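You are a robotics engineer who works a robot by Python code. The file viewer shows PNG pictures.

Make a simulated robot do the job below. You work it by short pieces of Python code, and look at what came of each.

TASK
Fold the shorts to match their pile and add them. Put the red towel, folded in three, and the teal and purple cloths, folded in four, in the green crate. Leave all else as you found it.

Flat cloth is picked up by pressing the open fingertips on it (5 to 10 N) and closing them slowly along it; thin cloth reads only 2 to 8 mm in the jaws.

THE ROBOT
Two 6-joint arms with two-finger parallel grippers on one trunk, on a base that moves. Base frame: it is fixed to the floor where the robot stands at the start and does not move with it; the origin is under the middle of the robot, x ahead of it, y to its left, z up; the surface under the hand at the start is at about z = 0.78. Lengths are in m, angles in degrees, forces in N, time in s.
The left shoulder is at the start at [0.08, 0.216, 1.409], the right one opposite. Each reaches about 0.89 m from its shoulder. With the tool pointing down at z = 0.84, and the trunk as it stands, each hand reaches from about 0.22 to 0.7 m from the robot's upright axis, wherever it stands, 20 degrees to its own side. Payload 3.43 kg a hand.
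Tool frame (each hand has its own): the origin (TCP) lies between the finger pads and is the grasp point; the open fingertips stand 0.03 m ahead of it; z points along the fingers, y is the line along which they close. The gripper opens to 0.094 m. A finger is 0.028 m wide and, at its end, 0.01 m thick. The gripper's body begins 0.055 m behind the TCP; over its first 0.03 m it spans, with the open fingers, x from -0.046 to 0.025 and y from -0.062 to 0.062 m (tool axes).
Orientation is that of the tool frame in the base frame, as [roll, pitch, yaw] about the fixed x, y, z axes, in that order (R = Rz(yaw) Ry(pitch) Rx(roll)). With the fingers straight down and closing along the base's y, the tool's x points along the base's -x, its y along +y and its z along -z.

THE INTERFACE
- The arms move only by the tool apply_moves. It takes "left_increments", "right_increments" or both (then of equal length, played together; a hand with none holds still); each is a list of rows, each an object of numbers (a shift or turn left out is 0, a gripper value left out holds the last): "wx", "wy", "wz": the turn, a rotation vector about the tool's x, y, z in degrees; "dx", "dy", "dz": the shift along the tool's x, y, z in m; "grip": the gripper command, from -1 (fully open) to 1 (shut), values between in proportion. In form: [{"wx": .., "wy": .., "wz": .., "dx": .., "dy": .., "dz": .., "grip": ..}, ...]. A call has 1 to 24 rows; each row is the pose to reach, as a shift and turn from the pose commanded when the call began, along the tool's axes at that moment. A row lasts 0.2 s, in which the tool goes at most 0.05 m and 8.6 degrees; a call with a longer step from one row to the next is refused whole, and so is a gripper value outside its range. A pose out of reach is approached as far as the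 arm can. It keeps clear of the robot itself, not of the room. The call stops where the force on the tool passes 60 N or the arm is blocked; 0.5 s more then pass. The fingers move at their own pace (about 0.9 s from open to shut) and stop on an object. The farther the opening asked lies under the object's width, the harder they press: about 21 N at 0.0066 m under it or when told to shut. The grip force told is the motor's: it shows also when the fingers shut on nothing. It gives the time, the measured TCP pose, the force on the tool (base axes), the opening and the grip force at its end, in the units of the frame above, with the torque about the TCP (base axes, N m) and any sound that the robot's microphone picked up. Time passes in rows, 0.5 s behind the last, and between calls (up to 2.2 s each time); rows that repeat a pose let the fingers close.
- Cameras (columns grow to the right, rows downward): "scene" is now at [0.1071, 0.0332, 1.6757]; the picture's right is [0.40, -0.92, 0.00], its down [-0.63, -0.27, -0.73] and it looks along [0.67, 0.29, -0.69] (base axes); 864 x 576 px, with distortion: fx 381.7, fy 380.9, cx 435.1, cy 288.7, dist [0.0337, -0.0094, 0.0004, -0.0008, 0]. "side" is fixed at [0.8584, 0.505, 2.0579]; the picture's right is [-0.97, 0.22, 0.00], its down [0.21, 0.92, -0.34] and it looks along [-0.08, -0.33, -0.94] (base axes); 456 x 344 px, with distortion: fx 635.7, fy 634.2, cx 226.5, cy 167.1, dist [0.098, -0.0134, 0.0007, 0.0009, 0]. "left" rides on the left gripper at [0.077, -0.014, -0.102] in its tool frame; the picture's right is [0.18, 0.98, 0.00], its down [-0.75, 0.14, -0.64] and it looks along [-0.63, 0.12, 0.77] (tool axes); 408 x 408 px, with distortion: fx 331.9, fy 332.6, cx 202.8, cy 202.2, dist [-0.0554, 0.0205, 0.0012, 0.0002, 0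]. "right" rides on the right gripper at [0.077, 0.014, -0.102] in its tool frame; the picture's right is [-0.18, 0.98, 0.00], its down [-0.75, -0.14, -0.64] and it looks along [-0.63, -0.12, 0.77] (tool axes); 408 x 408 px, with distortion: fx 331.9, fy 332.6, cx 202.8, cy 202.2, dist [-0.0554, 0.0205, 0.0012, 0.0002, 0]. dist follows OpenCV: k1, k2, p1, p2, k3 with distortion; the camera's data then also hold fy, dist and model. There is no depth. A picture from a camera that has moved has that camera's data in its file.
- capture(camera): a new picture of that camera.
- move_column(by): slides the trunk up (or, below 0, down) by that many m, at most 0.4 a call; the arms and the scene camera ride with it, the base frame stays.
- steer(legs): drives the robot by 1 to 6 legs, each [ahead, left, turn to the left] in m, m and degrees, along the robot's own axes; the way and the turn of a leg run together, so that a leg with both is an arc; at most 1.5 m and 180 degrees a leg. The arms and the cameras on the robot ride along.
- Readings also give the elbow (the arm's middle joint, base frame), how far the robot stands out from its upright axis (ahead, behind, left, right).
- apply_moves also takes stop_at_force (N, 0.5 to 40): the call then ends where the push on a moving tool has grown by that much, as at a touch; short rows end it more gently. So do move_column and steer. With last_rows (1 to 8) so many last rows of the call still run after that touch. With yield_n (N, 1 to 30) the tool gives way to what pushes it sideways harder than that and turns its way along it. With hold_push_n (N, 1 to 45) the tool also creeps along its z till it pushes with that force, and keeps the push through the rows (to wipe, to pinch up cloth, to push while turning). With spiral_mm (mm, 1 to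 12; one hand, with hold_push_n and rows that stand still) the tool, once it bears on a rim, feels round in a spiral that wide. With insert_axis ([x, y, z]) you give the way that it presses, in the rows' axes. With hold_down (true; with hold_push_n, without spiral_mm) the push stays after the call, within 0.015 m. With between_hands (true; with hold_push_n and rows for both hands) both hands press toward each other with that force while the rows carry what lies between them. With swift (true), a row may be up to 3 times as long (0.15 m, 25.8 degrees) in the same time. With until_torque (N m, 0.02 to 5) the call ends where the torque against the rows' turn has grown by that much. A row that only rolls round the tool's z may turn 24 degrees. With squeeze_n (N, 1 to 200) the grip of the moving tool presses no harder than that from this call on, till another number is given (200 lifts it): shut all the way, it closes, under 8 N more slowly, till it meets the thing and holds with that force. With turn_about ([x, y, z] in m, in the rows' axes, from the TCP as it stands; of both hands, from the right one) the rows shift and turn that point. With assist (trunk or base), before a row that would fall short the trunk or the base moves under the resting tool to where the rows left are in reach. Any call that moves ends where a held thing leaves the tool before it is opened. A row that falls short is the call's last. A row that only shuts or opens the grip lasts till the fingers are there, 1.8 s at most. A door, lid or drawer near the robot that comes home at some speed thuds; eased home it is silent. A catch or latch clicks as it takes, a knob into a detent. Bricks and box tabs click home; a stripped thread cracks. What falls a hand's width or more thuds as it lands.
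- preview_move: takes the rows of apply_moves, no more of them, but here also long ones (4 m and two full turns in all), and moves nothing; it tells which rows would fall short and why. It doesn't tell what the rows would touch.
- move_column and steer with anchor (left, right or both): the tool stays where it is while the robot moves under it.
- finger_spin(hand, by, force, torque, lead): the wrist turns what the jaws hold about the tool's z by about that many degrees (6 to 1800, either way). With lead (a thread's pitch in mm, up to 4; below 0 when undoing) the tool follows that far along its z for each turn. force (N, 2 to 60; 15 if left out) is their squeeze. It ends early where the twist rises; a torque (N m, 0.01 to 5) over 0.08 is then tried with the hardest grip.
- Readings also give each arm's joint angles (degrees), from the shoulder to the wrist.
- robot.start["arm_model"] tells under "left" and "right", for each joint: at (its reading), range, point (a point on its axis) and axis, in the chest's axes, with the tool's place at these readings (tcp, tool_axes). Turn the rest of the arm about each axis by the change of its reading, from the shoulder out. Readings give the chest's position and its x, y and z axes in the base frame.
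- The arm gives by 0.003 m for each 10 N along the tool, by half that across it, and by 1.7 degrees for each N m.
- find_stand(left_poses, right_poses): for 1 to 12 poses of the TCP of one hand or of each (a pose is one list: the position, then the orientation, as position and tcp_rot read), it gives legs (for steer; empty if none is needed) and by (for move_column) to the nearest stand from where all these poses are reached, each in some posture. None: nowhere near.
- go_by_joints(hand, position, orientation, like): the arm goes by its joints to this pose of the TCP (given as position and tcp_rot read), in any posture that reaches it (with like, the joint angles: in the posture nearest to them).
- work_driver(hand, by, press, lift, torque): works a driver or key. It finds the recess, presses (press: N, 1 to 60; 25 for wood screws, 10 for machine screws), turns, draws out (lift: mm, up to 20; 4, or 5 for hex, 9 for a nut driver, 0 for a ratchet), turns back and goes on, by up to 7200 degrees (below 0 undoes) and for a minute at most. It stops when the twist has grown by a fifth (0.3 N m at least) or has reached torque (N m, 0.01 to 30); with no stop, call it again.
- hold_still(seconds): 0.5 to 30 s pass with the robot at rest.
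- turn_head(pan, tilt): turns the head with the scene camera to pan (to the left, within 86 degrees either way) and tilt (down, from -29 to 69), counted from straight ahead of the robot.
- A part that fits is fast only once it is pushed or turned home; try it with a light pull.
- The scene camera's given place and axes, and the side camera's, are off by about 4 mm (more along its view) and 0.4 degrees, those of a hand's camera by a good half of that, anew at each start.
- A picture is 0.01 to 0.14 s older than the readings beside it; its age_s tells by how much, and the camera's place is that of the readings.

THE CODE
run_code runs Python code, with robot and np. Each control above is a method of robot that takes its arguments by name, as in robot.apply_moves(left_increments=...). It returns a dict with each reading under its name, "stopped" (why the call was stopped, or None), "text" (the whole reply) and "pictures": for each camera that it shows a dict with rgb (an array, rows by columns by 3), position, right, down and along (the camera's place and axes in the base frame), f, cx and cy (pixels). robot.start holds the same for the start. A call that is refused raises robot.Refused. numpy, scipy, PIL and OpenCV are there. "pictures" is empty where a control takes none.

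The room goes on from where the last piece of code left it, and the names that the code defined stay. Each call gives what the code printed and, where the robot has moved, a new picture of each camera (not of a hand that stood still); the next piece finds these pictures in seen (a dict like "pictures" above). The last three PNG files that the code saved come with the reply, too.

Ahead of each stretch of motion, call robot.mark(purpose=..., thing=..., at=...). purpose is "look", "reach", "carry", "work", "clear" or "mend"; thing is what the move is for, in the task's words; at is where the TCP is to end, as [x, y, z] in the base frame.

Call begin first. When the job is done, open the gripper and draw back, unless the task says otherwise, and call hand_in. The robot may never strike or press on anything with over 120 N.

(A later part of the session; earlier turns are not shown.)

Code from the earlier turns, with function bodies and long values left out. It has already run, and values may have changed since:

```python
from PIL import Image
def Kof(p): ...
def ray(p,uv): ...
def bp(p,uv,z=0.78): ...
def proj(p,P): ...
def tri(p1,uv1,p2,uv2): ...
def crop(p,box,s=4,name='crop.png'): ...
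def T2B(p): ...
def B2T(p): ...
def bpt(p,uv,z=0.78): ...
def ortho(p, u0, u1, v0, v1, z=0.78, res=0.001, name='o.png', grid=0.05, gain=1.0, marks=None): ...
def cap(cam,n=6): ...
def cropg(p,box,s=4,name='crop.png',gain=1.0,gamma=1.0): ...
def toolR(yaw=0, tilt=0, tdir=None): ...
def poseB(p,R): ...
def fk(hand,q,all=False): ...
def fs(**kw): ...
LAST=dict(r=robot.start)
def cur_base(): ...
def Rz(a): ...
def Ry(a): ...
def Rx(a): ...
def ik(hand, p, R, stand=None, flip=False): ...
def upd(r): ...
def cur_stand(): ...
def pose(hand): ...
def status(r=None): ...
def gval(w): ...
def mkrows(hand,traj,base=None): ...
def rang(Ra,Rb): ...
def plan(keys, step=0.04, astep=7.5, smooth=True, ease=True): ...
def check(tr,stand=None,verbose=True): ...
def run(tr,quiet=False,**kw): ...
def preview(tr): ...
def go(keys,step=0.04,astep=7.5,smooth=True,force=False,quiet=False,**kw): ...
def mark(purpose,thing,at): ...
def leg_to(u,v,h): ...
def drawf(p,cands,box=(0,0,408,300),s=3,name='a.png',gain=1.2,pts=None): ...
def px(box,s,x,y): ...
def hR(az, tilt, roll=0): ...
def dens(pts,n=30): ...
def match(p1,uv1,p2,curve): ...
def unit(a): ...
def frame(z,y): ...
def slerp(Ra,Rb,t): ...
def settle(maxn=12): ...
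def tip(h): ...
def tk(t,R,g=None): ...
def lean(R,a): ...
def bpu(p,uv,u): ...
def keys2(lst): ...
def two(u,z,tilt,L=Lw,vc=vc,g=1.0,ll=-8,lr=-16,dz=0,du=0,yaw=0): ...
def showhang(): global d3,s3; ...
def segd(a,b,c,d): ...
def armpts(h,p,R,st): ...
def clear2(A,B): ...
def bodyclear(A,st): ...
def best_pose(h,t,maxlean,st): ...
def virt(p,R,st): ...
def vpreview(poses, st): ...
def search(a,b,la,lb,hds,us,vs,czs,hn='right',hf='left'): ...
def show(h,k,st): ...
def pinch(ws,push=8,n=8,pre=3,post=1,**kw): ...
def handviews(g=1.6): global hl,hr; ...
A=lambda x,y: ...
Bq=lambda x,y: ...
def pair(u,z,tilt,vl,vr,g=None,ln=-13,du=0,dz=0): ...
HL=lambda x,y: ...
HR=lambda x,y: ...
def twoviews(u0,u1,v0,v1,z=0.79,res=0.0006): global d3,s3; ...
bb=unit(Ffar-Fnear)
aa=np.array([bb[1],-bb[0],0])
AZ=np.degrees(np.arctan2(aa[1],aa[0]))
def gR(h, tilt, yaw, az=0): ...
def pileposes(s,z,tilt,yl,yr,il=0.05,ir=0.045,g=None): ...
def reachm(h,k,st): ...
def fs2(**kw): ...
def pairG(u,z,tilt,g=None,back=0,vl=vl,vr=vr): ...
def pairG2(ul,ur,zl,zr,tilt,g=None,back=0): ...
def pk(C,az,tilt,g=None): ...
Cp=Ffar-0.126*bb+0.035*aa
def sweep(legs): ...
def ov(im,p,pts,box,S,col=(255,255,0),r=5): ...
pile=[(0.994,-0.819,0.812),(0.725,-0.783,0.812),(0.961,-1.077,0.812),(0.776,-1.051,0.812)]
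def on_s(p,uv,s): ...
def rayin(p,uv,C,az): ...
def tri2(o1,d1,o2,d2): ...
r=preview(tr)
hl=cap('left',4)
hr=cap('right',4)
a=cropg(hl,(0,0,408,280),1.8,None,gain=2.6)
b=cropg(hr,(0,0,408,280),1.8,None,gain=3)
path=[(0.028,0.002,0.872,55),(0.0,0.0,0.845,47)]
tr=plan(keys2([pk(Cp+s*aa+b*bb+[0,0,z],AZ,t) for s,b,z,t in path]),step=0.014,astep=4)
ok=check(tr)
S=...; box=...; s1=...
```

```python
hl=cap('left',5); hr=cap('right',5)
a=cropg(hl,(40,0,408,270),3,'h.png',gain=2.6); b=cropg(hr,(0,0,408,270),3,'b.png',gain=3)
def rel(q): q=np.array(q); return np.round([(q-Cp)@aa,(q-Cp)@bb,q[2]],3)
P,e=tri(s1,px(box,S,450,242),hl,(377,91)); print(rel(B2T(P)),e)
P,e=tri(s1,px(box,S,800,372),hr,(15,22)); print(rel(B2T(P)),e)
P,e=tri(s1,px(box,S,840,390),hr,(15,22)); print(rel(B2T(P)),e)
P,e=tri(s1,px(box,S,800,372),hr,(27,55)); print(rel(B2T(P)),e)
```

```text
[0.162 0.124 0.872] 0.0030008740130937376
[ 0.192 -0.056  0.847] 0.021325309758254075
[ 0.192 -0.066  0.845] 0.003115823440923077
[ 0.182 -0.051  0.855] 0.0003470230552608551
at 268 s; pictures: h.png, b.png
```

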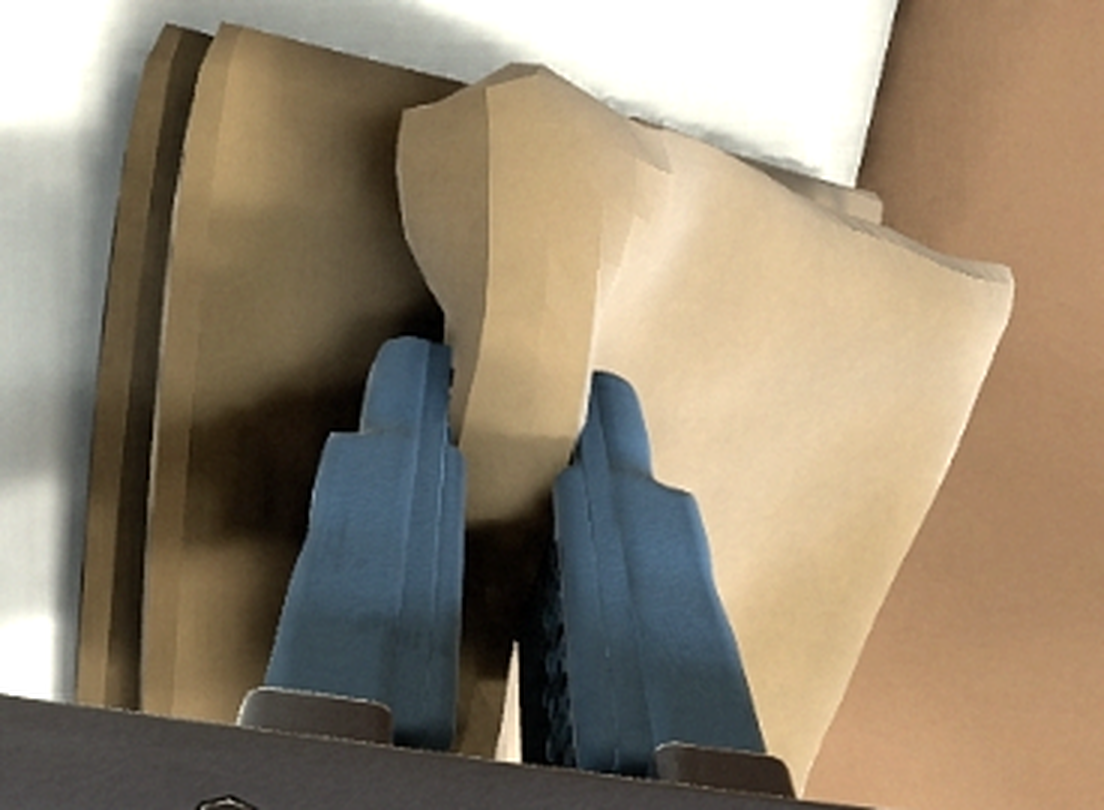

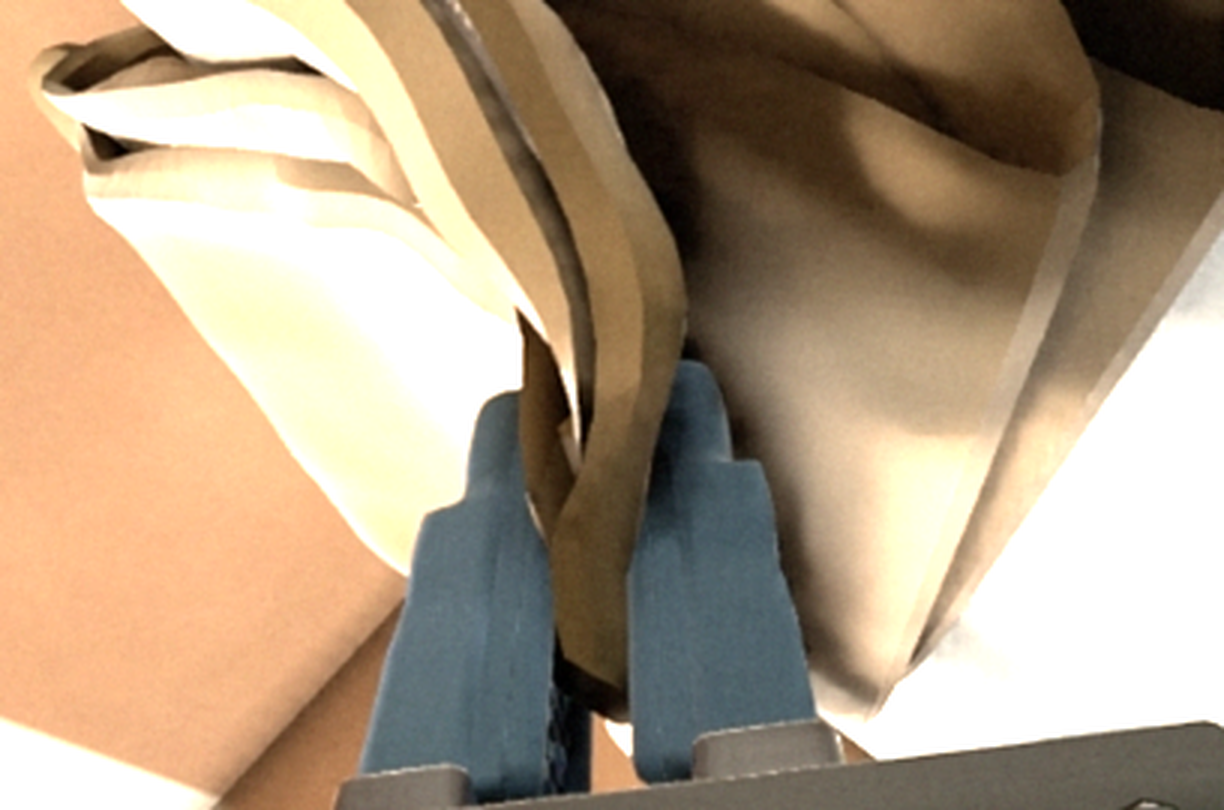

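```python
def bodypts(p,R,hand='right',w=0.015):
    xs=np.linspace(-0.046,0.025,8); ys=np.linspace(-0.062,0.062,9); zs=np.linspace(-0.055,-0.11,8)
    B=np.array([[x,y,z] for x in xs for y in ys for z in zs])
    c=np.array([0.077,0.014 if hand=='right' else -0.014,-0.102]); Cc=np.array([c+0.02*np.array([i,j,k]) for i in (-1,0,1) for j in (-1,0,1) for k in (-1,0,1)])
    F=np.array([[x,sg*(w/2+y),z] for x in(-.014,.014) for sg in (-1,1) for y,z in [(0,0.03),(0.01,0.03),(0.016,0.0),(0.022,-0.03),(0.025,-0.055)]])
    return np.array(p)+np.vstack([B,Cc,F])@R.T
def boxd(P,lo,hi):
    d=np.maximum(np.maximum(np.array(lo)-P,P-np.array(hi)),0); return np.linalg.norm(d,axis=1).min()
CR=dict(u0=0.52,u1=0.828,v0=-0.727,v1=-0.368,z=0.845)
def crated(P,c=CR):
    t=0.006
    return min(boxd(P,(c['u0'],c['v0'],0),(c['u1'],c['v0']+t,c['z'])),boxd(P,(c['u0'],c['v1']-t,0),(c['u1'],c['v1'],c['z'])),boxd(P,(c['u0'],c['v0'],0),(c['u0']+t,c['v1'],c['z'])),boxd(P,(c['u1']-t,c['v0'],0),(c['u1'],c['v1'],c['z'])))
print('now',crated(bodypts(*pose('right'))))
for s,z,t in [(-0.012,0.845,47),(-0.012,0.853,45),(-0.012,0.845,40),(-0.02,0.845,38),(-0.02,0.85,40),(0,0.84,38),(0,0.835,35)]:
    k=pk(Cp+s*aa+[0,0,z],AZ,t)[1]; print(s,z,t,round(crated(bodypts(k[0],k[1])),4),show('right',k,cur_stand()))
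```

```text
now 0.003983295231188879
-0.012 0.845 47 0.0 right q[-43.  47.   0.  53. -34. -56. -22.] m51
-0.012 0.853 45 0.0042 right q[-43.  48.   0.  54. -31. -57. -23.] m52
-0.012 0.845 40 0.003 right q[-42.  49.   0.  53. -26. -58. -24.] m51
-0.02 0.845 38 0.005 right q[-42.  48.   0.  54. -24. -60. -24.] m52
-0.02 0.85 40 0.0074 right q[-42.  48.   0.  55. -26. -60. -24.] m53
0 0.84 38 0.0107 right q[-40.  50.   0.  50. -23. -57. -25.] m48
0 0.835 35 0.0109 right q[-40.  51.   0.  49. -20. -58. -26.] m47
at 268 s; pictures: none, as the robot has not moved
```

```python
kL=pk(Cp-0.032*aa-0.002*bb+[0,0,0.838],AZ,47)[0]; kR=pk(Cp-0.012*aa+[0,0,0.848],AZ,38)[1]
tr=plan({'left':[kL],'right':[kR]},step=0.008,astep=2.5); ok=check(tr); print([round(crated(bodypts(p,R)),4) for p,R,g in tr['right']], bodypts(kL[0],kL[1],'left')[:,2].min())
if ok:
    run(tr)
    s1=cap('scene',8); im=np.array(cropg(s1,box,S,None,gain=2.6)); ov(im,s1,pile,box,S); Image.fromarray(im).save('a.png')
    hl=cap('left',5); cropg(hl,(40,0,408,270),3,'h.png',gain=2.6)
```

```text
left rows 5 min margin 36.9 at 4 q [  22.   36.    0.   76.   24.  -68. -135.] max dq 2 elbow zmin 0.91
right rows 5 min margin 49.4 at 0 q [-42.  48.   0.  51. -32. -55. -23.] max dq 3 elbow zmin 0.97
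[np.float64(0.0046), np.float64(0.0055), np.float64(0.0068), np.float64(0.0071), np.float64(0.0083)] 0.8234837227530787
left [ 0.9451 -0.7894  0.8582] z-axis [ 0.19 -0.73 -0.65] y [-0.09 -0.67  0.73] open 0.0157 gf 18.6 F [-6.  -1.9 -1.3] q [21.9, 35.9, 0.0, 75.9, 24.0, -68.3, -134.8]
right [ 0.7666 -0.8052  0.8651] z-axis [ 0.45 -0.59 -0.67] y [ 0.12  0.78 -0.61] open 0.0128 gf 18.1 F [ 3.4 -3.1 -1.9] q [-41.3, 49.2, 0.0, 53.1, -22.9, -59.6, -24.9]
stand [  0.288  -0.257 -67.248   1.18 ] t 269.0 stopped None
EXTRA ["left joints allow a turn about the tool's z of: [30.0, -300.0]", "right joints allow a turn about the tool's z of: [190.0, -140.0]"]
at 269 s; pictures: scene, right, left, side, a.png, h.png
```

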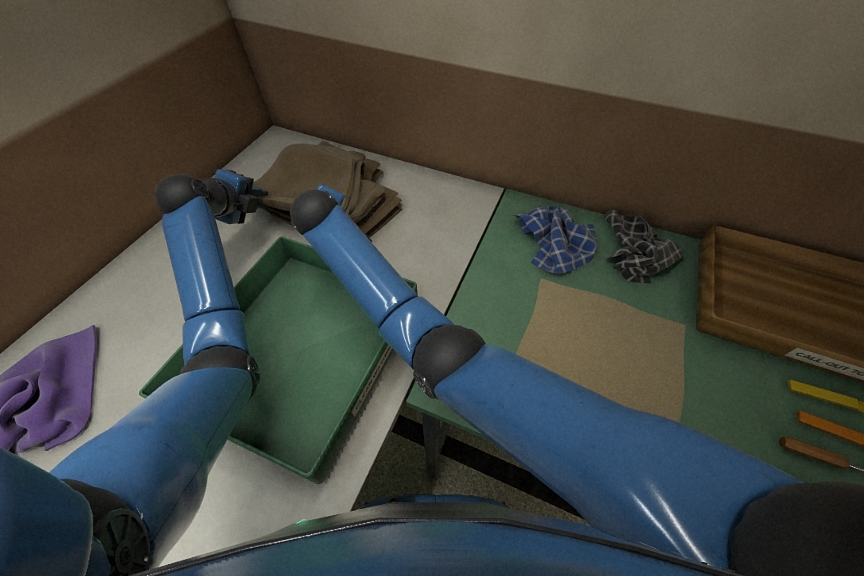

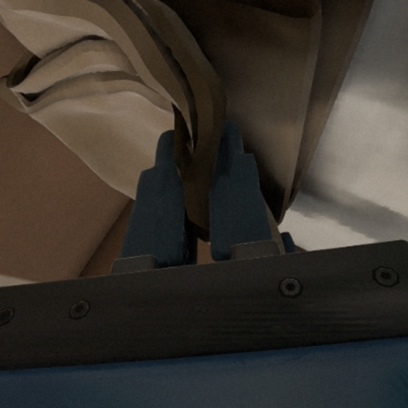

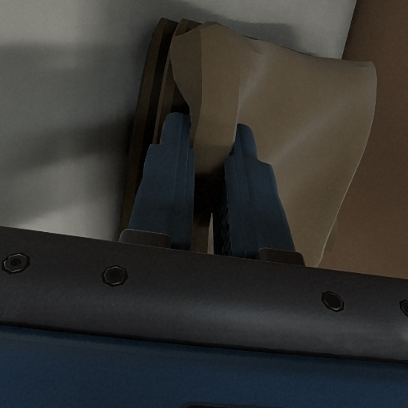

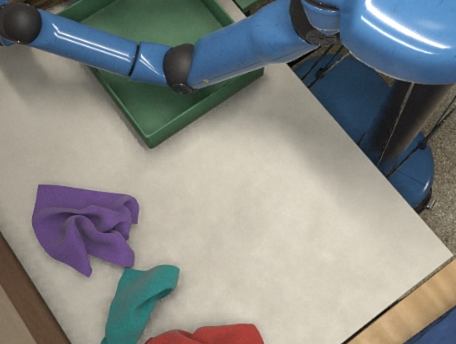

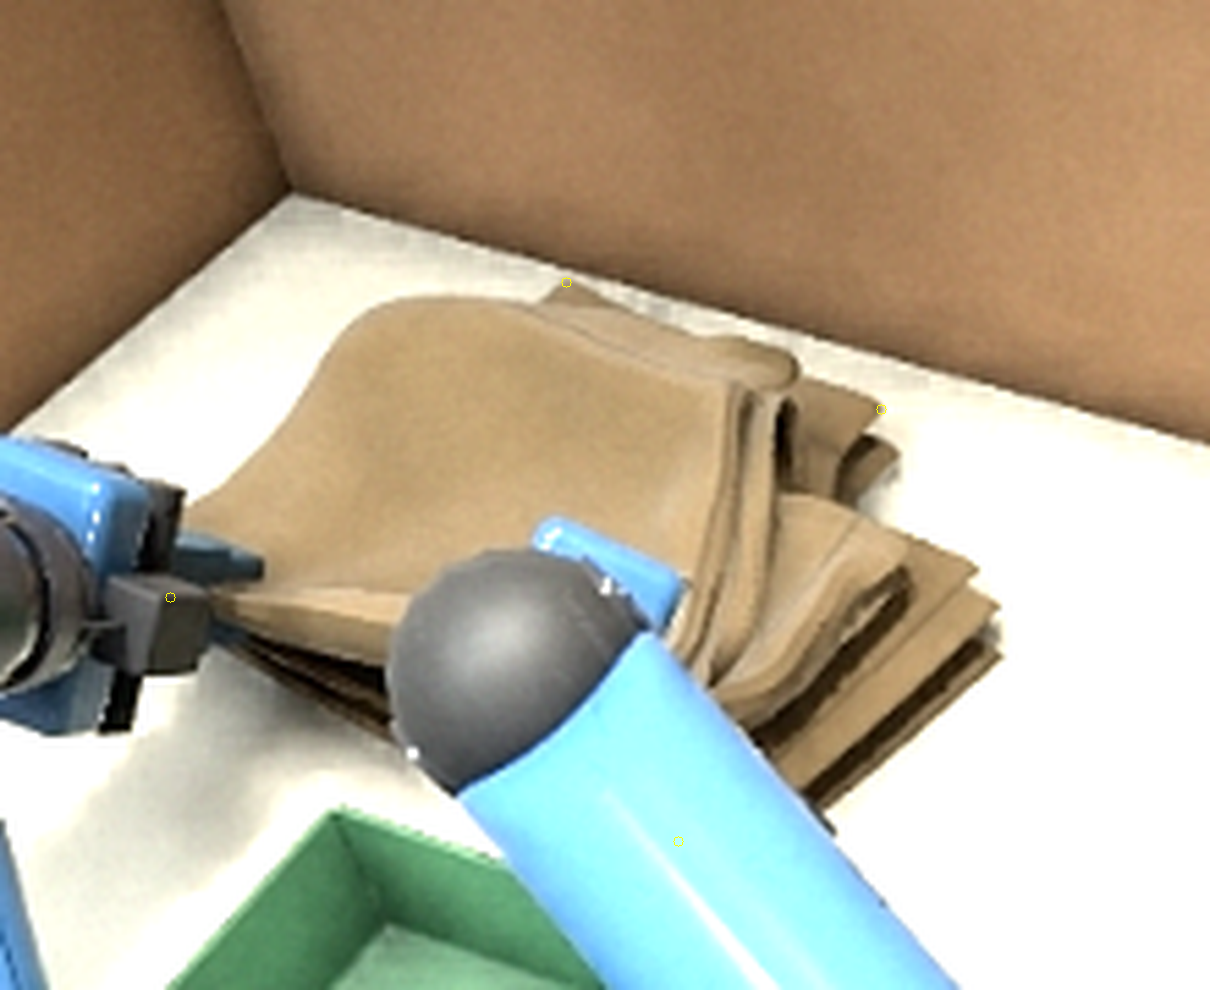

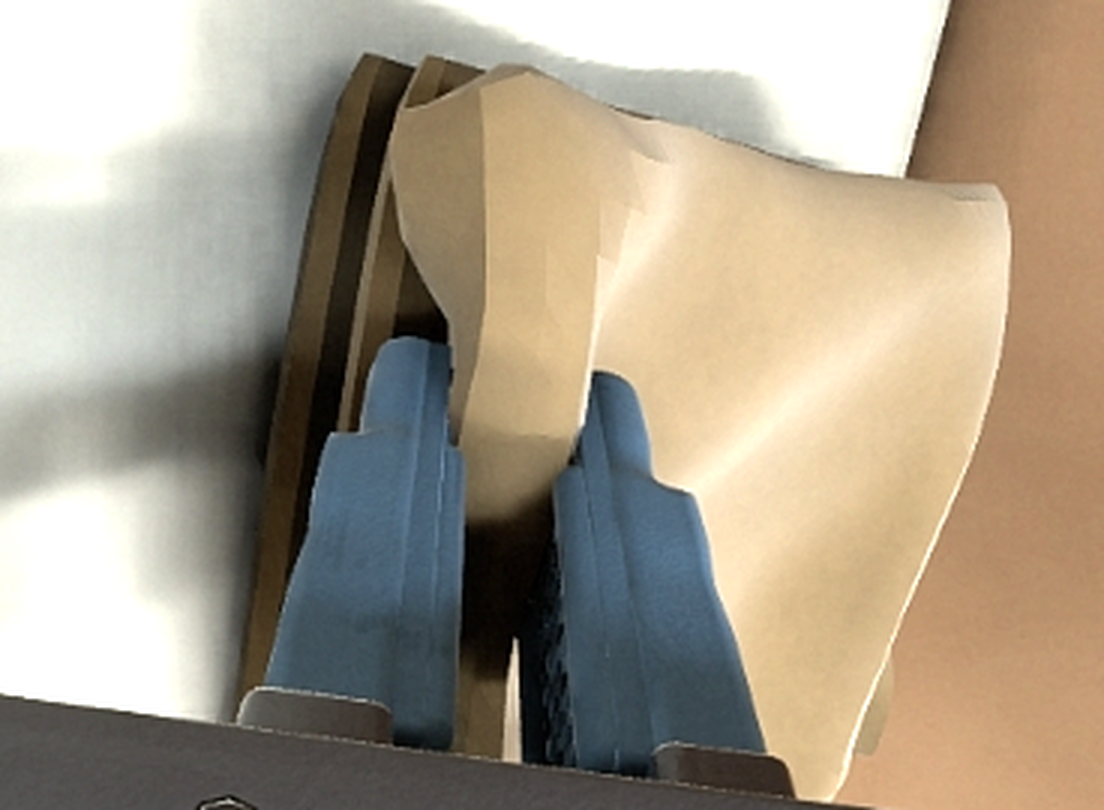

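```python
mark('mend','folded shorts: lay again, leg hem rolled under',Cp+0.1*aa+[0,0,1.05])
c=cur_stand()
for leg in [[0.022,0,2],[0.026,0.004,2],[0.03,0.004,2.5]]:
    cl,st=sweep([leg]); st=(*st,1.18); print(leg,cl,st)
    for s,z,t in [(0.175,1.01,84),(0.172,0.968,78),(0.172,0.968,84)]:
        k=pk(Cp+s*aa+0.01*bb+[0,0,z],AZ,t); rl=reachm('left',k[0],st); rr=reachm('right',k[1],st); print('   reach %.3f %.3f'%(rl[0],rr[0]),'m %.0f %.0f'%(rl[1],rr[1]))
path=[(-0.005,0,0.90,52),(0.02,0.003,0.98,68),(0.06,0.008,1.045,82),(0.11,0.01,1.06,88)]
tr=plan(keys2([pk(Cp+s*aa+b*bb+[0,0,z],AZ,t) for s,b,z,t in path]),step=0.025,astep=5); ok=check(tr)
print([round(crated(bodypts(p,R)),3) for p,R,g in tr['right']])
if ok:
    run(tr)
    s1=cap('scene',8); im=np.array(cropg(s1,(200,20,440,260),4.5,None,gain=2.6)); ov(im,s1,pile,(200,20,440,260),4.5); Image.fromarray(im).save('a.png')
```

```text
[0.022, 0, 2] [0.03  0.063 0.165 0.243] (np.float64(0.297), np.float64(-0.277), np.float64(-65.248), 1.18)
   reach 0.020 0.024 m 20 42
   reach 0.016 0.019 m 21 38
   reach 0.012 0.015 m 6 35
[0.026, 0.004, 2] [0.025 0.063 0.16  0.241] (np.float64(0.302), np.float64(-0.279), np.float64(-65.248), 1.18)
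   reach 0.025 0.029 m 22 45
   reach 0.020 0.024 m 24 42
   reach 0.016 0.020 m 9 39
[0.03, 0.004, 2.5] [0.02  0.063 0.158 0.238] (np.float64(0.304), np.float64(-0.282), np.float64(-64.748), 1.18)
   reach 0.026 0.035 m 23 48
   reach 0.022 0.029 m 25 45
   reach 0.018 0.025 m 11 42
left rows 11 min margin 31.8 at 10 q [  16.   51.    0.   61.   55.  -38. -140.] max dq 7 elbow zmin 0.91
right rows 11 min margin 46.4 at 10 q [-38.  58.   0.  48. -68. -40. -26.] max dq 5 elbow zmin 0.97
[np.float64(0.014), np.float64(0.027), np.float64(0.042), np.float64(0.061), np.float64(0.086), np.float64(0.11), np.float64(0.135), np.float64(0.155), np.float64(0.165), np.float64(0.173), np.float64(0.176)]
left [ 0.9383 -0.9265  1.0602] z-axis [ 0.16 -0.99 -0.03] y [-0.01 -0.04  1.  ] open 0.0155 gf 17.3 F [-2.3 -1.5 -2.5] q [16.2, 51.4, 0.0, 60.7, 54.0, -37.6, -139.8]
right [ 0.7617 -0.9162  1.0659] z-axis [ 0.4  -0.92 -0.02] y [ 0.01  0.03 -1.  ] open 0.0126 gf 18.0 F [ 4.3 -0.6 -4.4] q [-37.9, 57.8, 0.0, 48.4, -67.8, -40.5, -25.8]
stand [  0.288  -0.257 -67.248   1.18 ] t 272.4 stopped None
EXTRA ["left joints allow a turn about the tool's z of: [30.0, -310.0]", "right joints allow a turn about the tool's z of: [200.0, -140.0]"]
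at 277 s; pictures: scene, right, left, side, a.png
```

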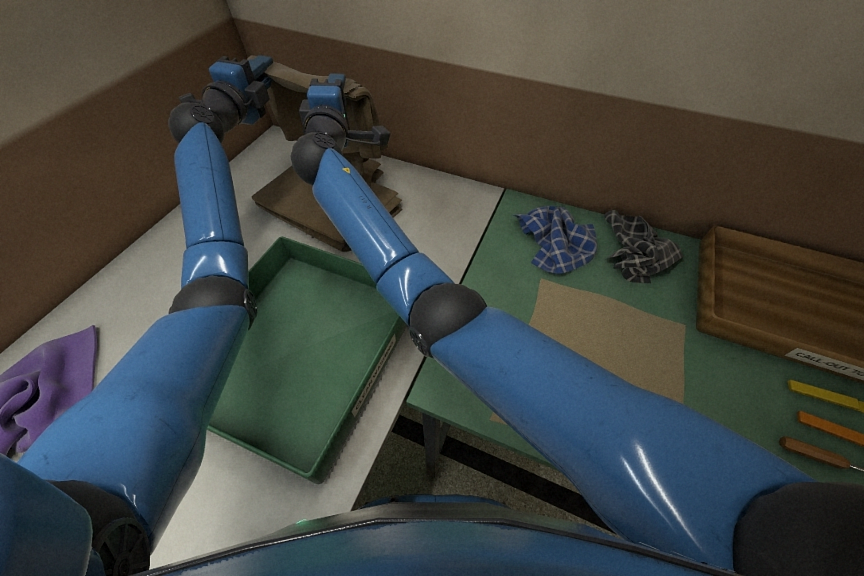

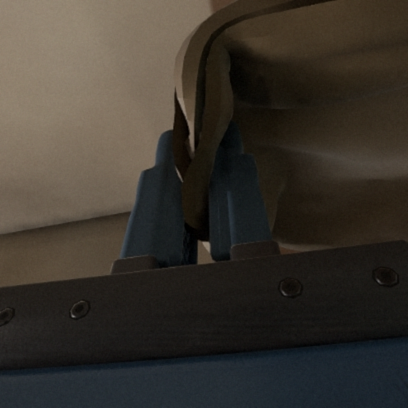

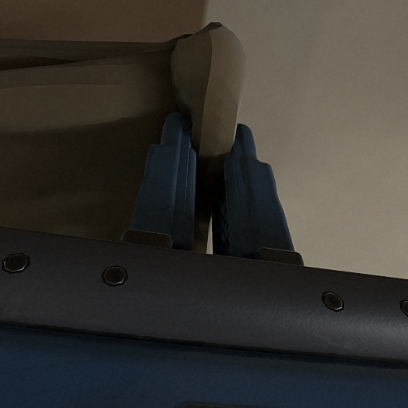

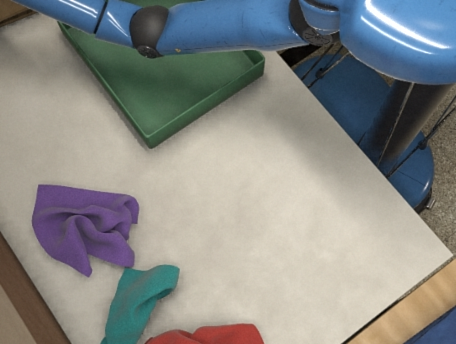

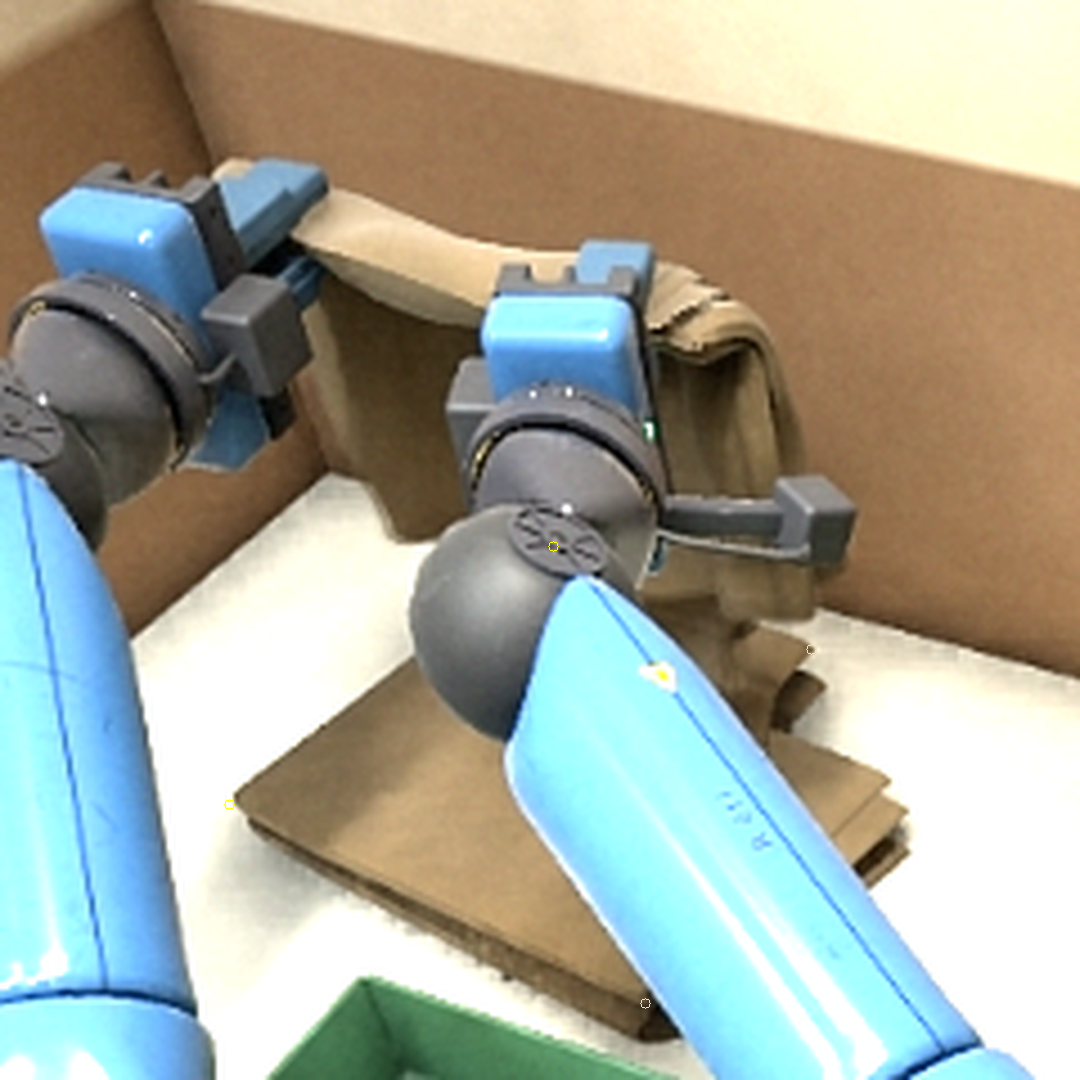

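```python
s2=cap('scene',16); b2=(255,70,315,150); cropg(s2,b2,12,'a.png',gain=3.2,gamma=1.0)
hl=cap('left',5); hr=cap('right',5)
a=cropg(hl,(0,0,408,280),1.8,None,gain=3.2); b=cropg(hr,(0,0,408,280),1.8,None,gain=3.2)
Image.fromarray(np.hstack([np.array(a),np.array(b)])).save('h.png')
bx=(200,20,440,260)
for xy in [(402,540),(372,485),(340,475)]:
    print([on_s(s2,px(bx,4.5,*xy),s) for s in [0.06,0.08,0.10,0.12,0.14,0.18]])
```

```text
[array([0.06 , 0.041, 0.94 ]), array([0.08 , 0.068, 0.92 ]), array([0.1  , 0.095, 0.899]), array([0.12 , 0.122, 0.878]), array([0.14 , 0.149, 0.857]), array([0.18 , 0.204, 0.815])]
[array([0.06 , 0.048, 0.966]), array([0.08 , 0.076, 0.946]), array([0.1  , 0.103, 0.927]), array([0.12 , 0.131, 0.907]), array([0.14 , 0.158, 0.887]), array([0.18 , 0.213, 0.848])]
[array([0.06 , 0.069, 0.964]), array([0.08 , 0.097, 0.945]), array([0.1  , 0.125, 0.925]), array([0.12 , 0.154, 0.905]), array([0.14 , 0.182, 0.885]), array([0.18 , 0.238, 0.846])]
at 277 s; pictures: a.png, h.png
```

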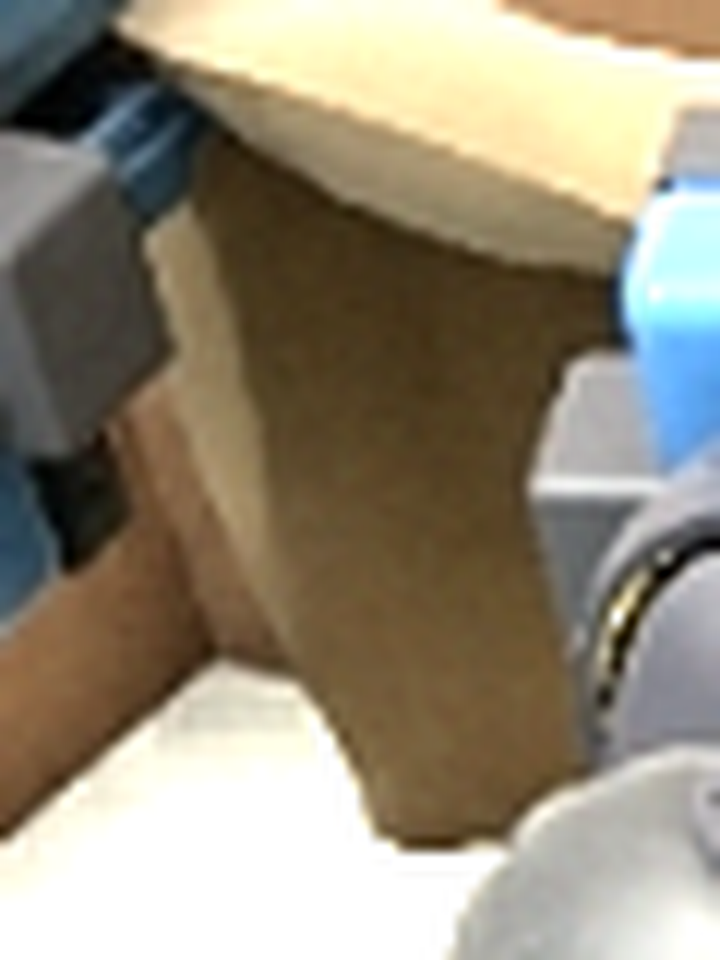

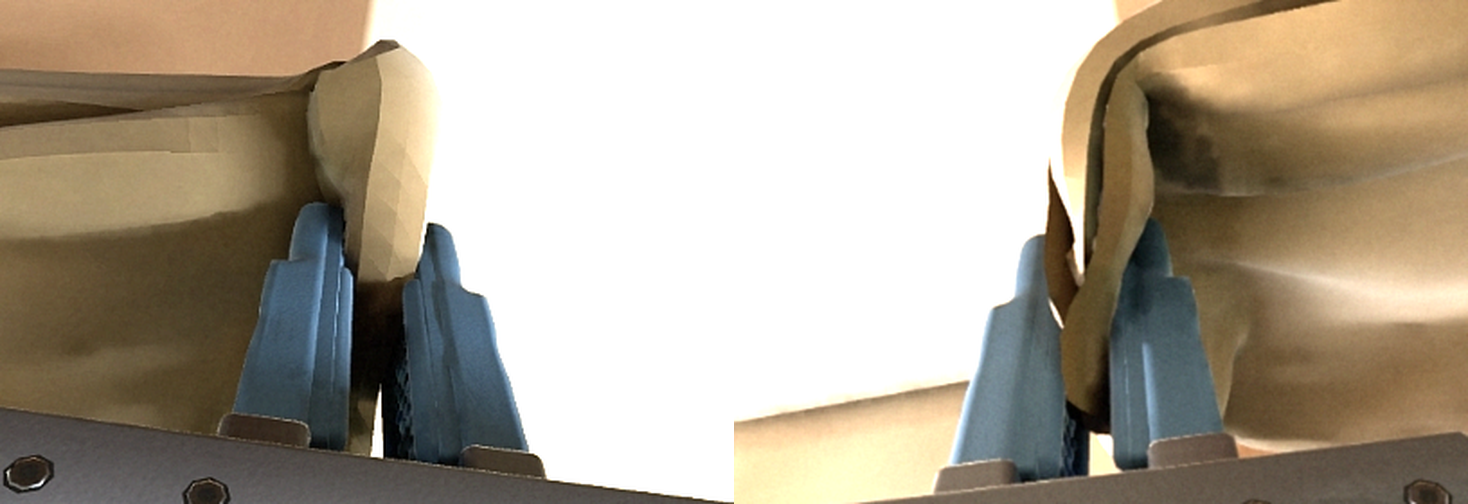

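```python
path=[(0.165,0.012,1.03,87),(0.18,0.012,0.99,86),(0.178,0.012,0.965,84),(0.125,0.010,0.962,82),(0.07,0.007,0.947,76),(0.025,0.004,0.915,66),(-0.003,0.001,0.878,53),(-0.012,0,0.85,40)]
for leg,cz in [([0.028,0.008,0],1.18),([0.028,0.012,0],1.18),([0.03,0.012,-1],1.18),([0.026,0.008,0],1.16)]:
    cl,st=sweep([leg]); st=(*st,cz); print(leg,cl,np.round(st,3))
    for s,b,z,t in path[1:3]+path[-1:]:
        k=pk(Cp+s*aa+b*bb+[0,0,z],AZ,t); rl=reachm('left',k[0],st); rr=reachm('right',k[1],st); print('   reach %.3f %.3f'%(rl[0],rr[0]),'m %.0f %.0f'%(rl[1],rr[1]),'elb',rl[2][1].round(3))
print(LAST['r']['text'][-1500:])
```

```text
[0.028, 0.008, 0] [0.025 0.063 0.155 0.241] [  0.307  -0.279 -67.248   1.18 ]
   reach 0.023 0.016 m 14 36 elb [ 0.717 -0.529  1.001]
   reach 0.019 0.011 m 11 32 elb [ 0.717 -0.529  0.999]
   reach 0.112 0.067 m 38 51 elb [ 0.702 -0.455  0.914]
[0.028, 0.012, 0] [0.024 0.063 0.152 0.242] [  0.31   -0.278 -67.248   1.18 ]
   reach 0.024 0.018 m 15 37 elb [ 0.718 -0.529  0.999]
   reach 0.020 0.013 m 12 34 elb [ 0.718 -0.528  0.997]
   reach 0.113 0.070 m 38 50 elb [ 0.703 -0.454  0.913]
[0.03, 0.012, -1] [0.024 0.063 0.151 0.24 ] [  0.311  -0.28  -68.248   1.18 ]
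   reach 0.029 0.016 m 18 36 elb [ 0.717 -0.53   0.99 ]
   reach 0.025 0.011 m 15 32 elb [ 0.717 -0.528  0.988]
   reach 0.118 0.068 m 37 51 elb [ 0.703 -0.456  0.91 ]
[0.026, 0.008, 0] [0.027 0.063 0.156 0.243] [  0.306  -0.277 -67.248   1.16 ]
   reach 0.026 0.019 m 19 38 elb [ 0.717 -0.53   0.985]
   reach 0.022 0.015 m 17 35 elb [ 0.717 -0.528  0.983]
   reach 0.115 0.071 m 36 48 elb [ 0.705 -0.458  0.901]
t: 272.4
left_position: [1.2249, -0.4884, 1.0602]
left_tcp_rot: [92.0, -1.2, 32.3]
left_contact_force: [-1.5, -2.3, -2.5]
left_ft_torque: [-0.16, -0.02, 0.21]
left_opening: 0.0155
left_grip_force: 17.3
left_joint angles: [16.2, 51.4, 0.0, 60.7, 54.0, -37.6, -139.8]
left_elbow: [0.843, -0.17, 0.983]
right_position: [1.0582, -0.5476, 1.0659]
right_tcp_rot: [-91.3, 1.4, -133.5]
right_contact_force: [4.2, 1.1, -4.4]
right_ft_torque: [-0.4, -0.08, -0.42]
right_opening: 0.0126
right_grip_force: 18.0
right_joint angles: [-37.9, 57.8, 0.0, 48.4, -67.8, -40.5, -25.8]
right_elbow: [0.595, -0.371, 1.018]
left joints allow a turn about the tool's z of: [30.0, -310.0]
right joints allow a turn about the tool's z of: [200.0, -140.0]
trunk travel left (down, up): [-0.512, 0.328]
robot x, y, heading: [0.3673, -0.1218, -44.4]
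stands out: [0.9, 0.41, 0.47, 0.34]
chest position: [0.3654, -0.1241, 1.1797]
chest axes: [[0.7151, -0.699, -0.0007], [0.699, 0.7151, -0.0003], [0.0007, -0.0003, 1.0]]
head pan, tilt: [0.1, 55.1]
at 277 s; pictures: none, as the robot has not moved
```

```python
r=upd(robot.steer(legs=[[0.028,0.008,0]])); status(r)
if not r['stopped']:
    tr=plan(keys2([pk(Cp+s*aa+b*bb+[0,0,z],AZ,t) for s,b,z,t in path[:2]]),step=0.015,astep=4); ok=check(tr); r=preview(tr)
    if ok and 'short' not in r['text']:
        run(tr)
        s3=cap('scene',12); bx=(200,40,440,280); im=np.array(cropg(s3,bx,4.5,None,gain=2.6)); ov(im,s3,pile,bx,4.5); Image.fromarray(im).save('a.png')
```

```text
left [ 0.9464 -0.9368  1.0603] z-axis [ 0.16 -0.99 -0.03] y [-0.02 -0.04  1.  ] open 0.0149 gf 17.7 F [-2.7 -1.6 -2.4] q [16.2, 51.4, 0.0, 60.7, 54.0, -37.6, -139.8]
right [ 0.7696 -0.9264  1.066 ] z-axis [ 0.4  -0.92 -0.02] y [ 0.01  0.03 -1.  ] open 0.0126 gf 17.8 F [ 3.3 -2.6 -5.2] q [-37.9, 57.7, 0.0, 48.6, -67.7, -40.5, -26.0]
stand [  0.296  -0.267 -67.248   1.18 ] t 279.0 stopped stopped in leg 1: the robot was blocked (the scanner: something stands in the base's way); the commanded pose is now the measured one
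EXTRA ['stops so far: 1', "stopped in leg 1: the robot was blocked (the scanner: something stands in the base's way); the commanded pose is now the measured one"]
at 279 s; pictures: scene, right, left, side
```

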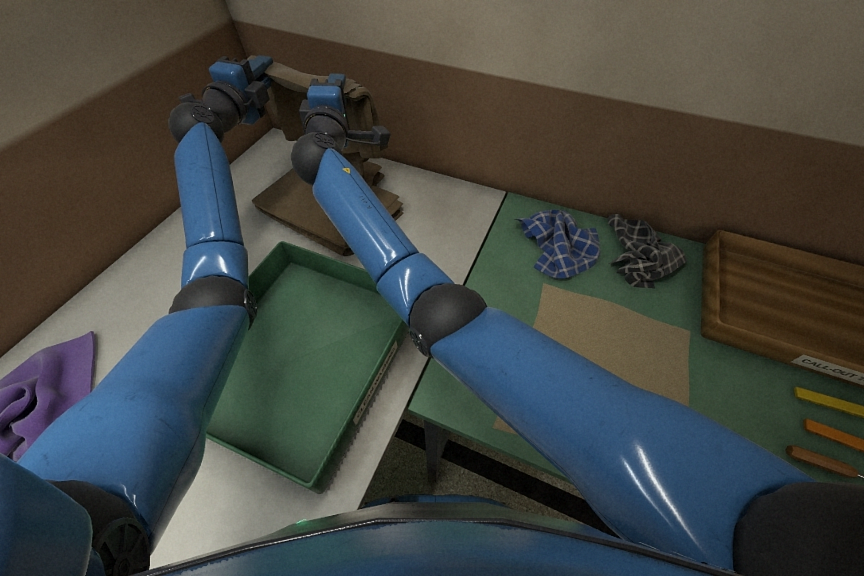

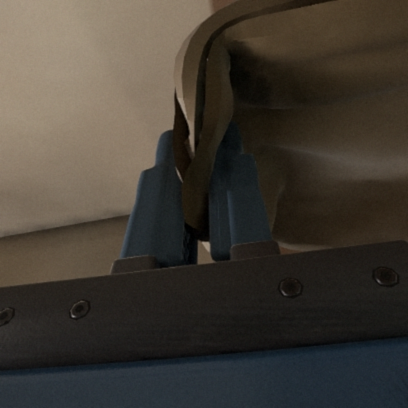

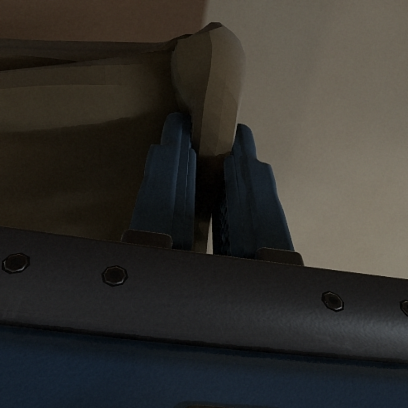

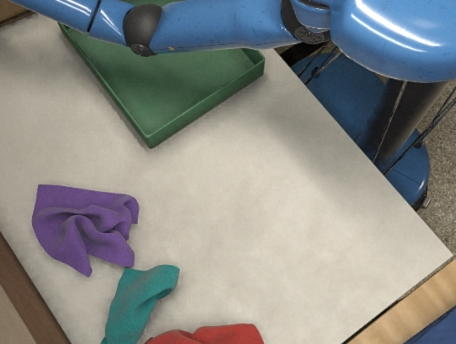

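```python
d3=cap('side',4); c=cur_stand()
im=np.array(cropg(d3,(300,0,456,240),4,None,gain=1.4))
for z in np.arange(0.6,1.15,0.1):
    ov(im,d3,[(c[0]+0.1*np.cos(a),c[1]+0.1*np.sin(a),z) for a in np.linspace(0,6.28,40)],(300,0,456,240),4,(255,255,0) if abs(z-0.8)>0.01 else (255,0,0),1)
Image.fromarray(im).save('a.png')
for cz in [1.18,1.16,1.14]:
    st=(c[0],c[1],c[2],cz); print(cz)
    for s,b,z,t in [(0.172,0.012,0.99,84),(0.168,0.012,0.965,82),(0.168,0.012,0.965,86),(-0.012,0,0.85,40)]:
        k=pk(Cp+s*aa+b*bb+[0,0,z],AZ,t); rl=reachm('left',k[0],st); rr=reachm('right',k[1],st); print('   reach %.3f %.3f'%(rl[0],rr[0]),'m %.0f %.0f'%(rl[1],rr[1]),'elb',rl[2][1].round(3),rr[2][1].round(3))
```

```text
1.18
   reach 0.015 0.005 m 12 26 elb [ 0.715 -0.524  1.021] [ 0.409 -0.614  1.047]
   reach 0.012 0.002 m 10 21 elb [ 0.715 -0.522  1.018] [ 0.411 -0.613  1.051]
   reach 0.009 -0.001 m -3 -1 elb [ 0.716 -0.522  1.019] [ 0.415 -0.615  1.062]
   reach 0.097 0.053 m 40 53 elb [ 0.699 -0.452  0.926] [ 0.388 -0.544  0.955]
1.16
   reach 0.019 0.010 m 19 31 elb [ 0.715 -0.524  1.001] [ 0.407 -0.613  1.023]
   reach 0.017 0.007 m 17 28 elb [ 0.714 -0.522  0.996] [ 0.408 -0.611  1.022]
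   reach 0.014 0.004 m 6 25 elb [ 0.714 -0.521  0.995] [ 0.409 -0.611  1.024]
   reach 0.102 0.059 m 38 51 elb [ 0.703 -0.456  0.911] [ 0.39  -0.545  0.939]
1.14
   reach 0.023 0.014 m 24 35 elb [ 0.716 -0.525  0.983] [ 0.407 -0.613  1.003]
   reach 0.022 0.012 m 23 33 elb [ 0.715 -0.522  0.977] [ 0.407 -0.611  0.999]
   reach 0.020 0.009 m 14 31 elb [ 0.714 -0.52   0.974] [ 0.407 -0.61   0.998]
   reach 0.106 0.064 m 35 48 elb [ 0.706 -0.46   0.898] [ 0.394 -0.547  0.923]
at 281 s; pictures: a.png
```

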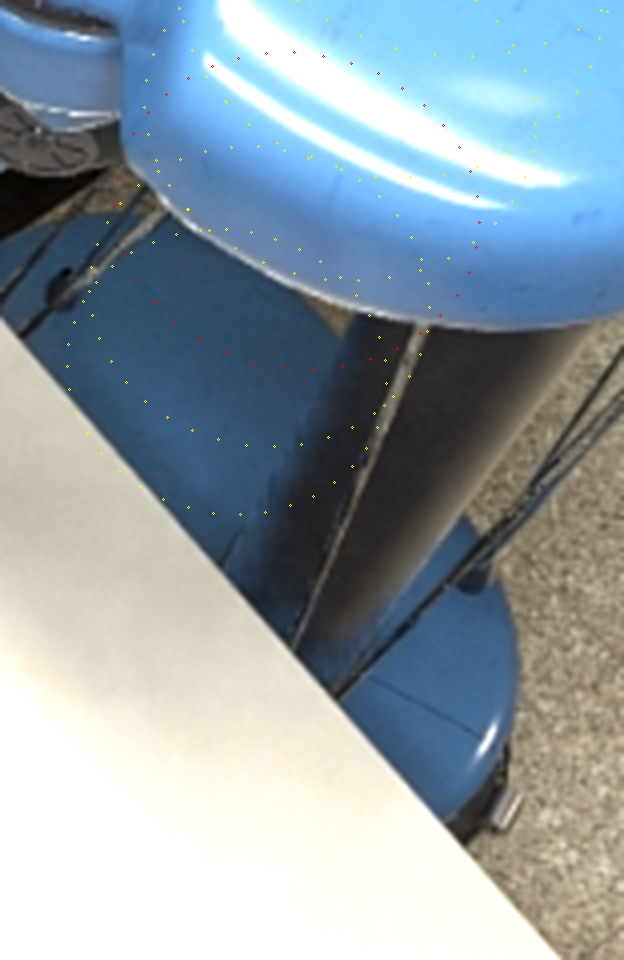

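```python
tr=plan(keys2([pk(Cp+0.174*aa+0.012*bb+[0,0,1.045],AZ,86)]),step=0.015,astep=4); ok=check(tr); r=preview(tr)
if ok and 'short' not in r['text']:
    run(tr,quiet=True); r=upd(robot.move_column(by=-0.035))
    tr=plan(keys2([pk(Cp+0.175*aa+0.012*bb+[0,0,0.975],AZ,84)]),step=0.012,astep=4); ok=check(tr); r=preview(tr)
    if ok and 'short' not in r['text']: run(tr)
    s3=cap('scene',12); bx=(200,20,440,260); im=np.array(cropg(s3,bx,4.5,None,gain=2.6)); ov(im,s3,pile,bx,4.5); Image.fromarray(im).save('a.png')
```

```text
left rows 5 min margin 23.3 at 4 q [  12.   59.    0.   43.   59.  -30. -149.] max dq 5 elbow zmin 0.99
right rows 5 min margin 35.5 at 4 q [-33.  62.   0.  37. -70. -34. -20.] max dq 3 elbow zmin 1.02
every row is in reach
left rows 4 min margin 17.3 at 3 q [  12.   59.    0.   39.   63.  -29. -155.] max dq 2 elbow zmin 0.99
right rows 4 min margin 29.6 at 3 q [-33.  63.   0.  32. -74. -33. -12.] max dq 3 elbow zmin 1.01
every row is in reach
left [ 0.9327 -0.9895  0.9756] z-axis [ 0.17 -0.98 -0.1 ] y [-0.02 -0.1   0.99] open 0.0149 gf 17.2 F [-4.5 -0.7 -2.9] q [12.3, 58.8, 0.0, 39.4, 62.1, -28.9, -153.8]
right [ 0.7548 -0.9824  0.9809] z-axis [ 0.4  -0.91 -0.08] y [ 0.02  0.1  -0.99] open 0.0126 gf 18.1 F [ 2.6 -2.4 -2.2] q [-32.9, 62.7, 0.0, 31.6, -74.4, -33.0, -12.0]
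stand [  0.296  -0.267 -67.248   1.144] t 285.9 stopped None
EXTRA ["left joints allow a turn about the tool's z of: [20.0, -320.0]", "right joints allow a turn about the tool's z of: [180.0, -160.0]", 'stops so far: 1']
at 286 s; pictures: scene, right, left, side, a.png
```

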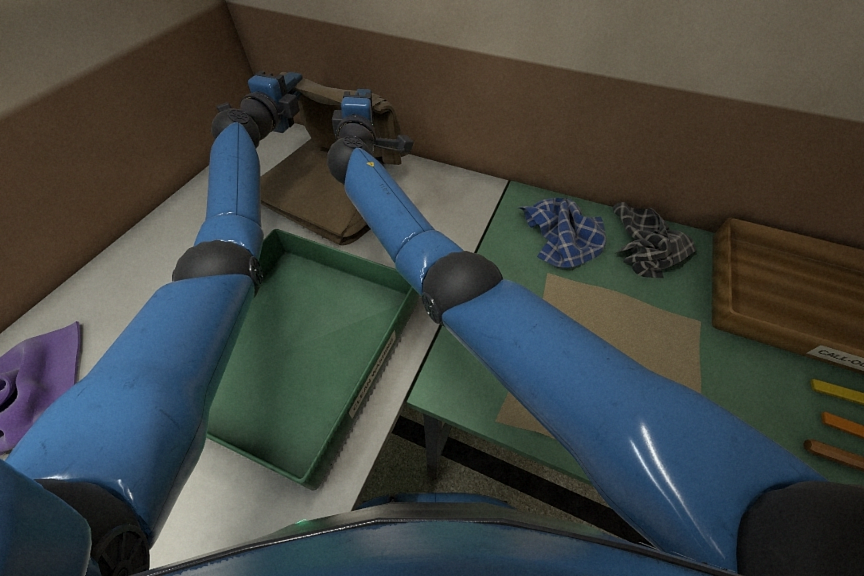

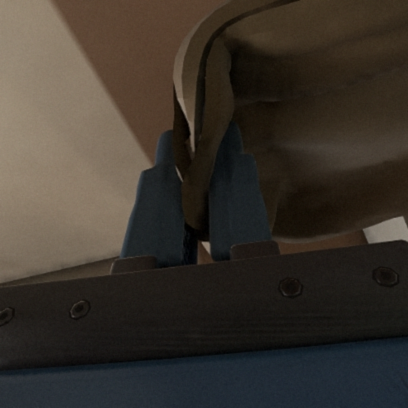

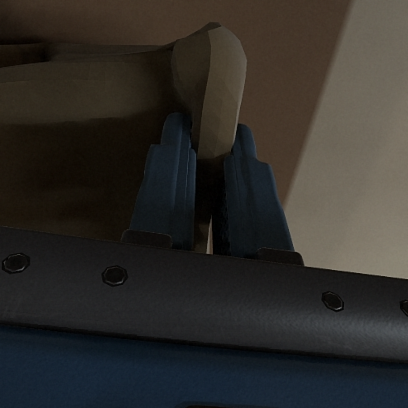

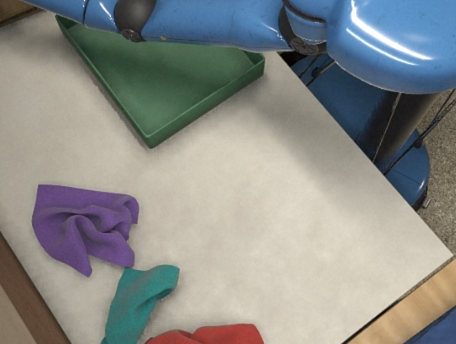

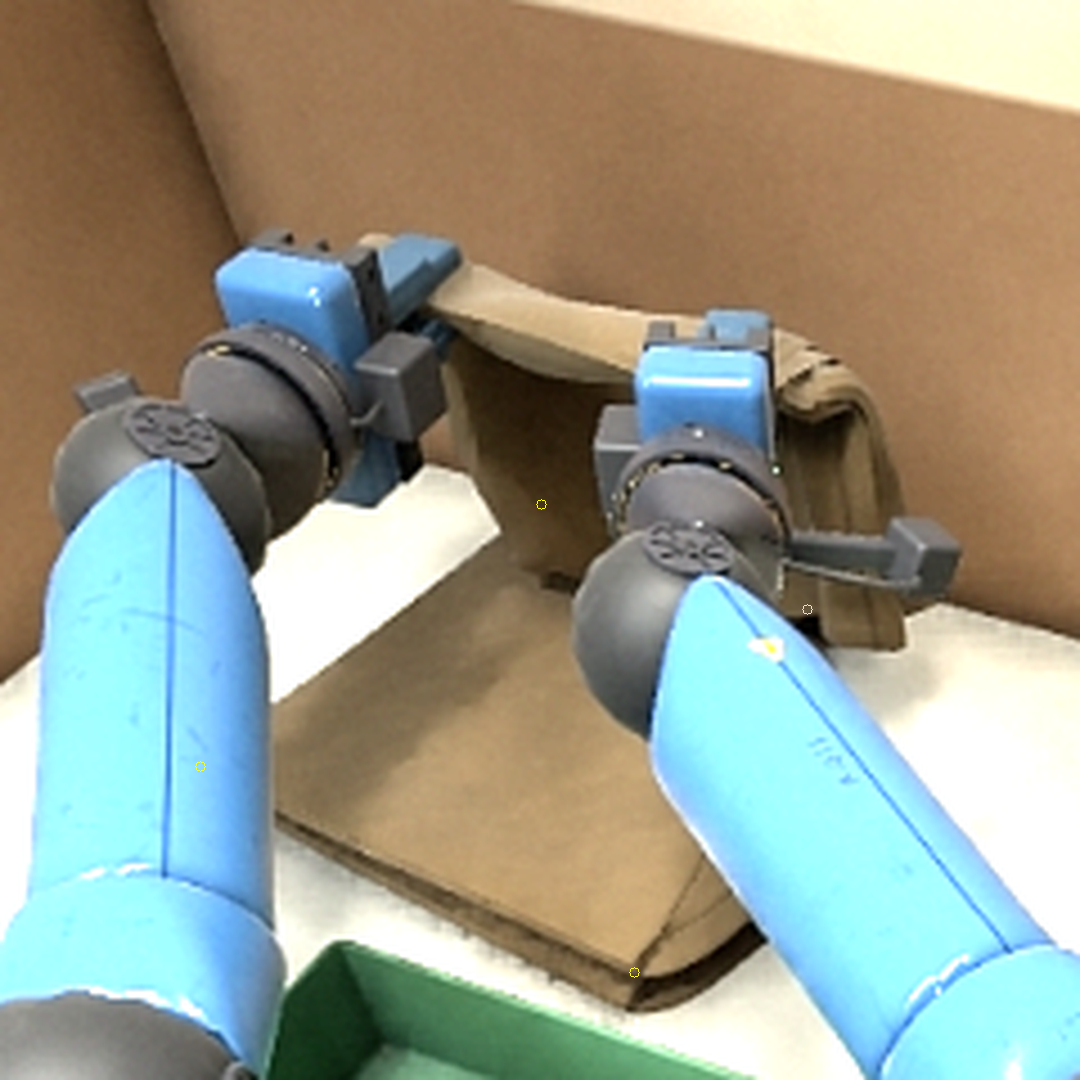

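```python
s3=cap('scene',24); b3=(295,110,345,165); cropg(s3,b3,18,'a.png',gain=4.0)
for xy in [(525,570),(545,588),(570,590)]:
    print([on_s(s3,px(bx,4.5,*xy),s) for s in [0.13,0.15,0.17]], rel(bpt(s3,px(bx,4.5,*xy),0.812)))
```

```text
[array([0.13 , 0.044, 0.855]), array([0.15 , 0.068, 0.835]), array([0.17 , 0.092, 0.814])] [0.172 0.095 0.812]
[array([0.13 , 0.033, 0.849]), array([0.15 , 0.057, 0.828]), array([0.17 , 0.08 , 0.807])] [0.166 0.075 0.812]
[array([0.13 , 0.015, 0.854]), array([0.15 , 0.038, 0.834]), array([0.17 , 0.061, 0.813])] [0.171 0.062 0.812]
at 286 s; pictures: a.png
```

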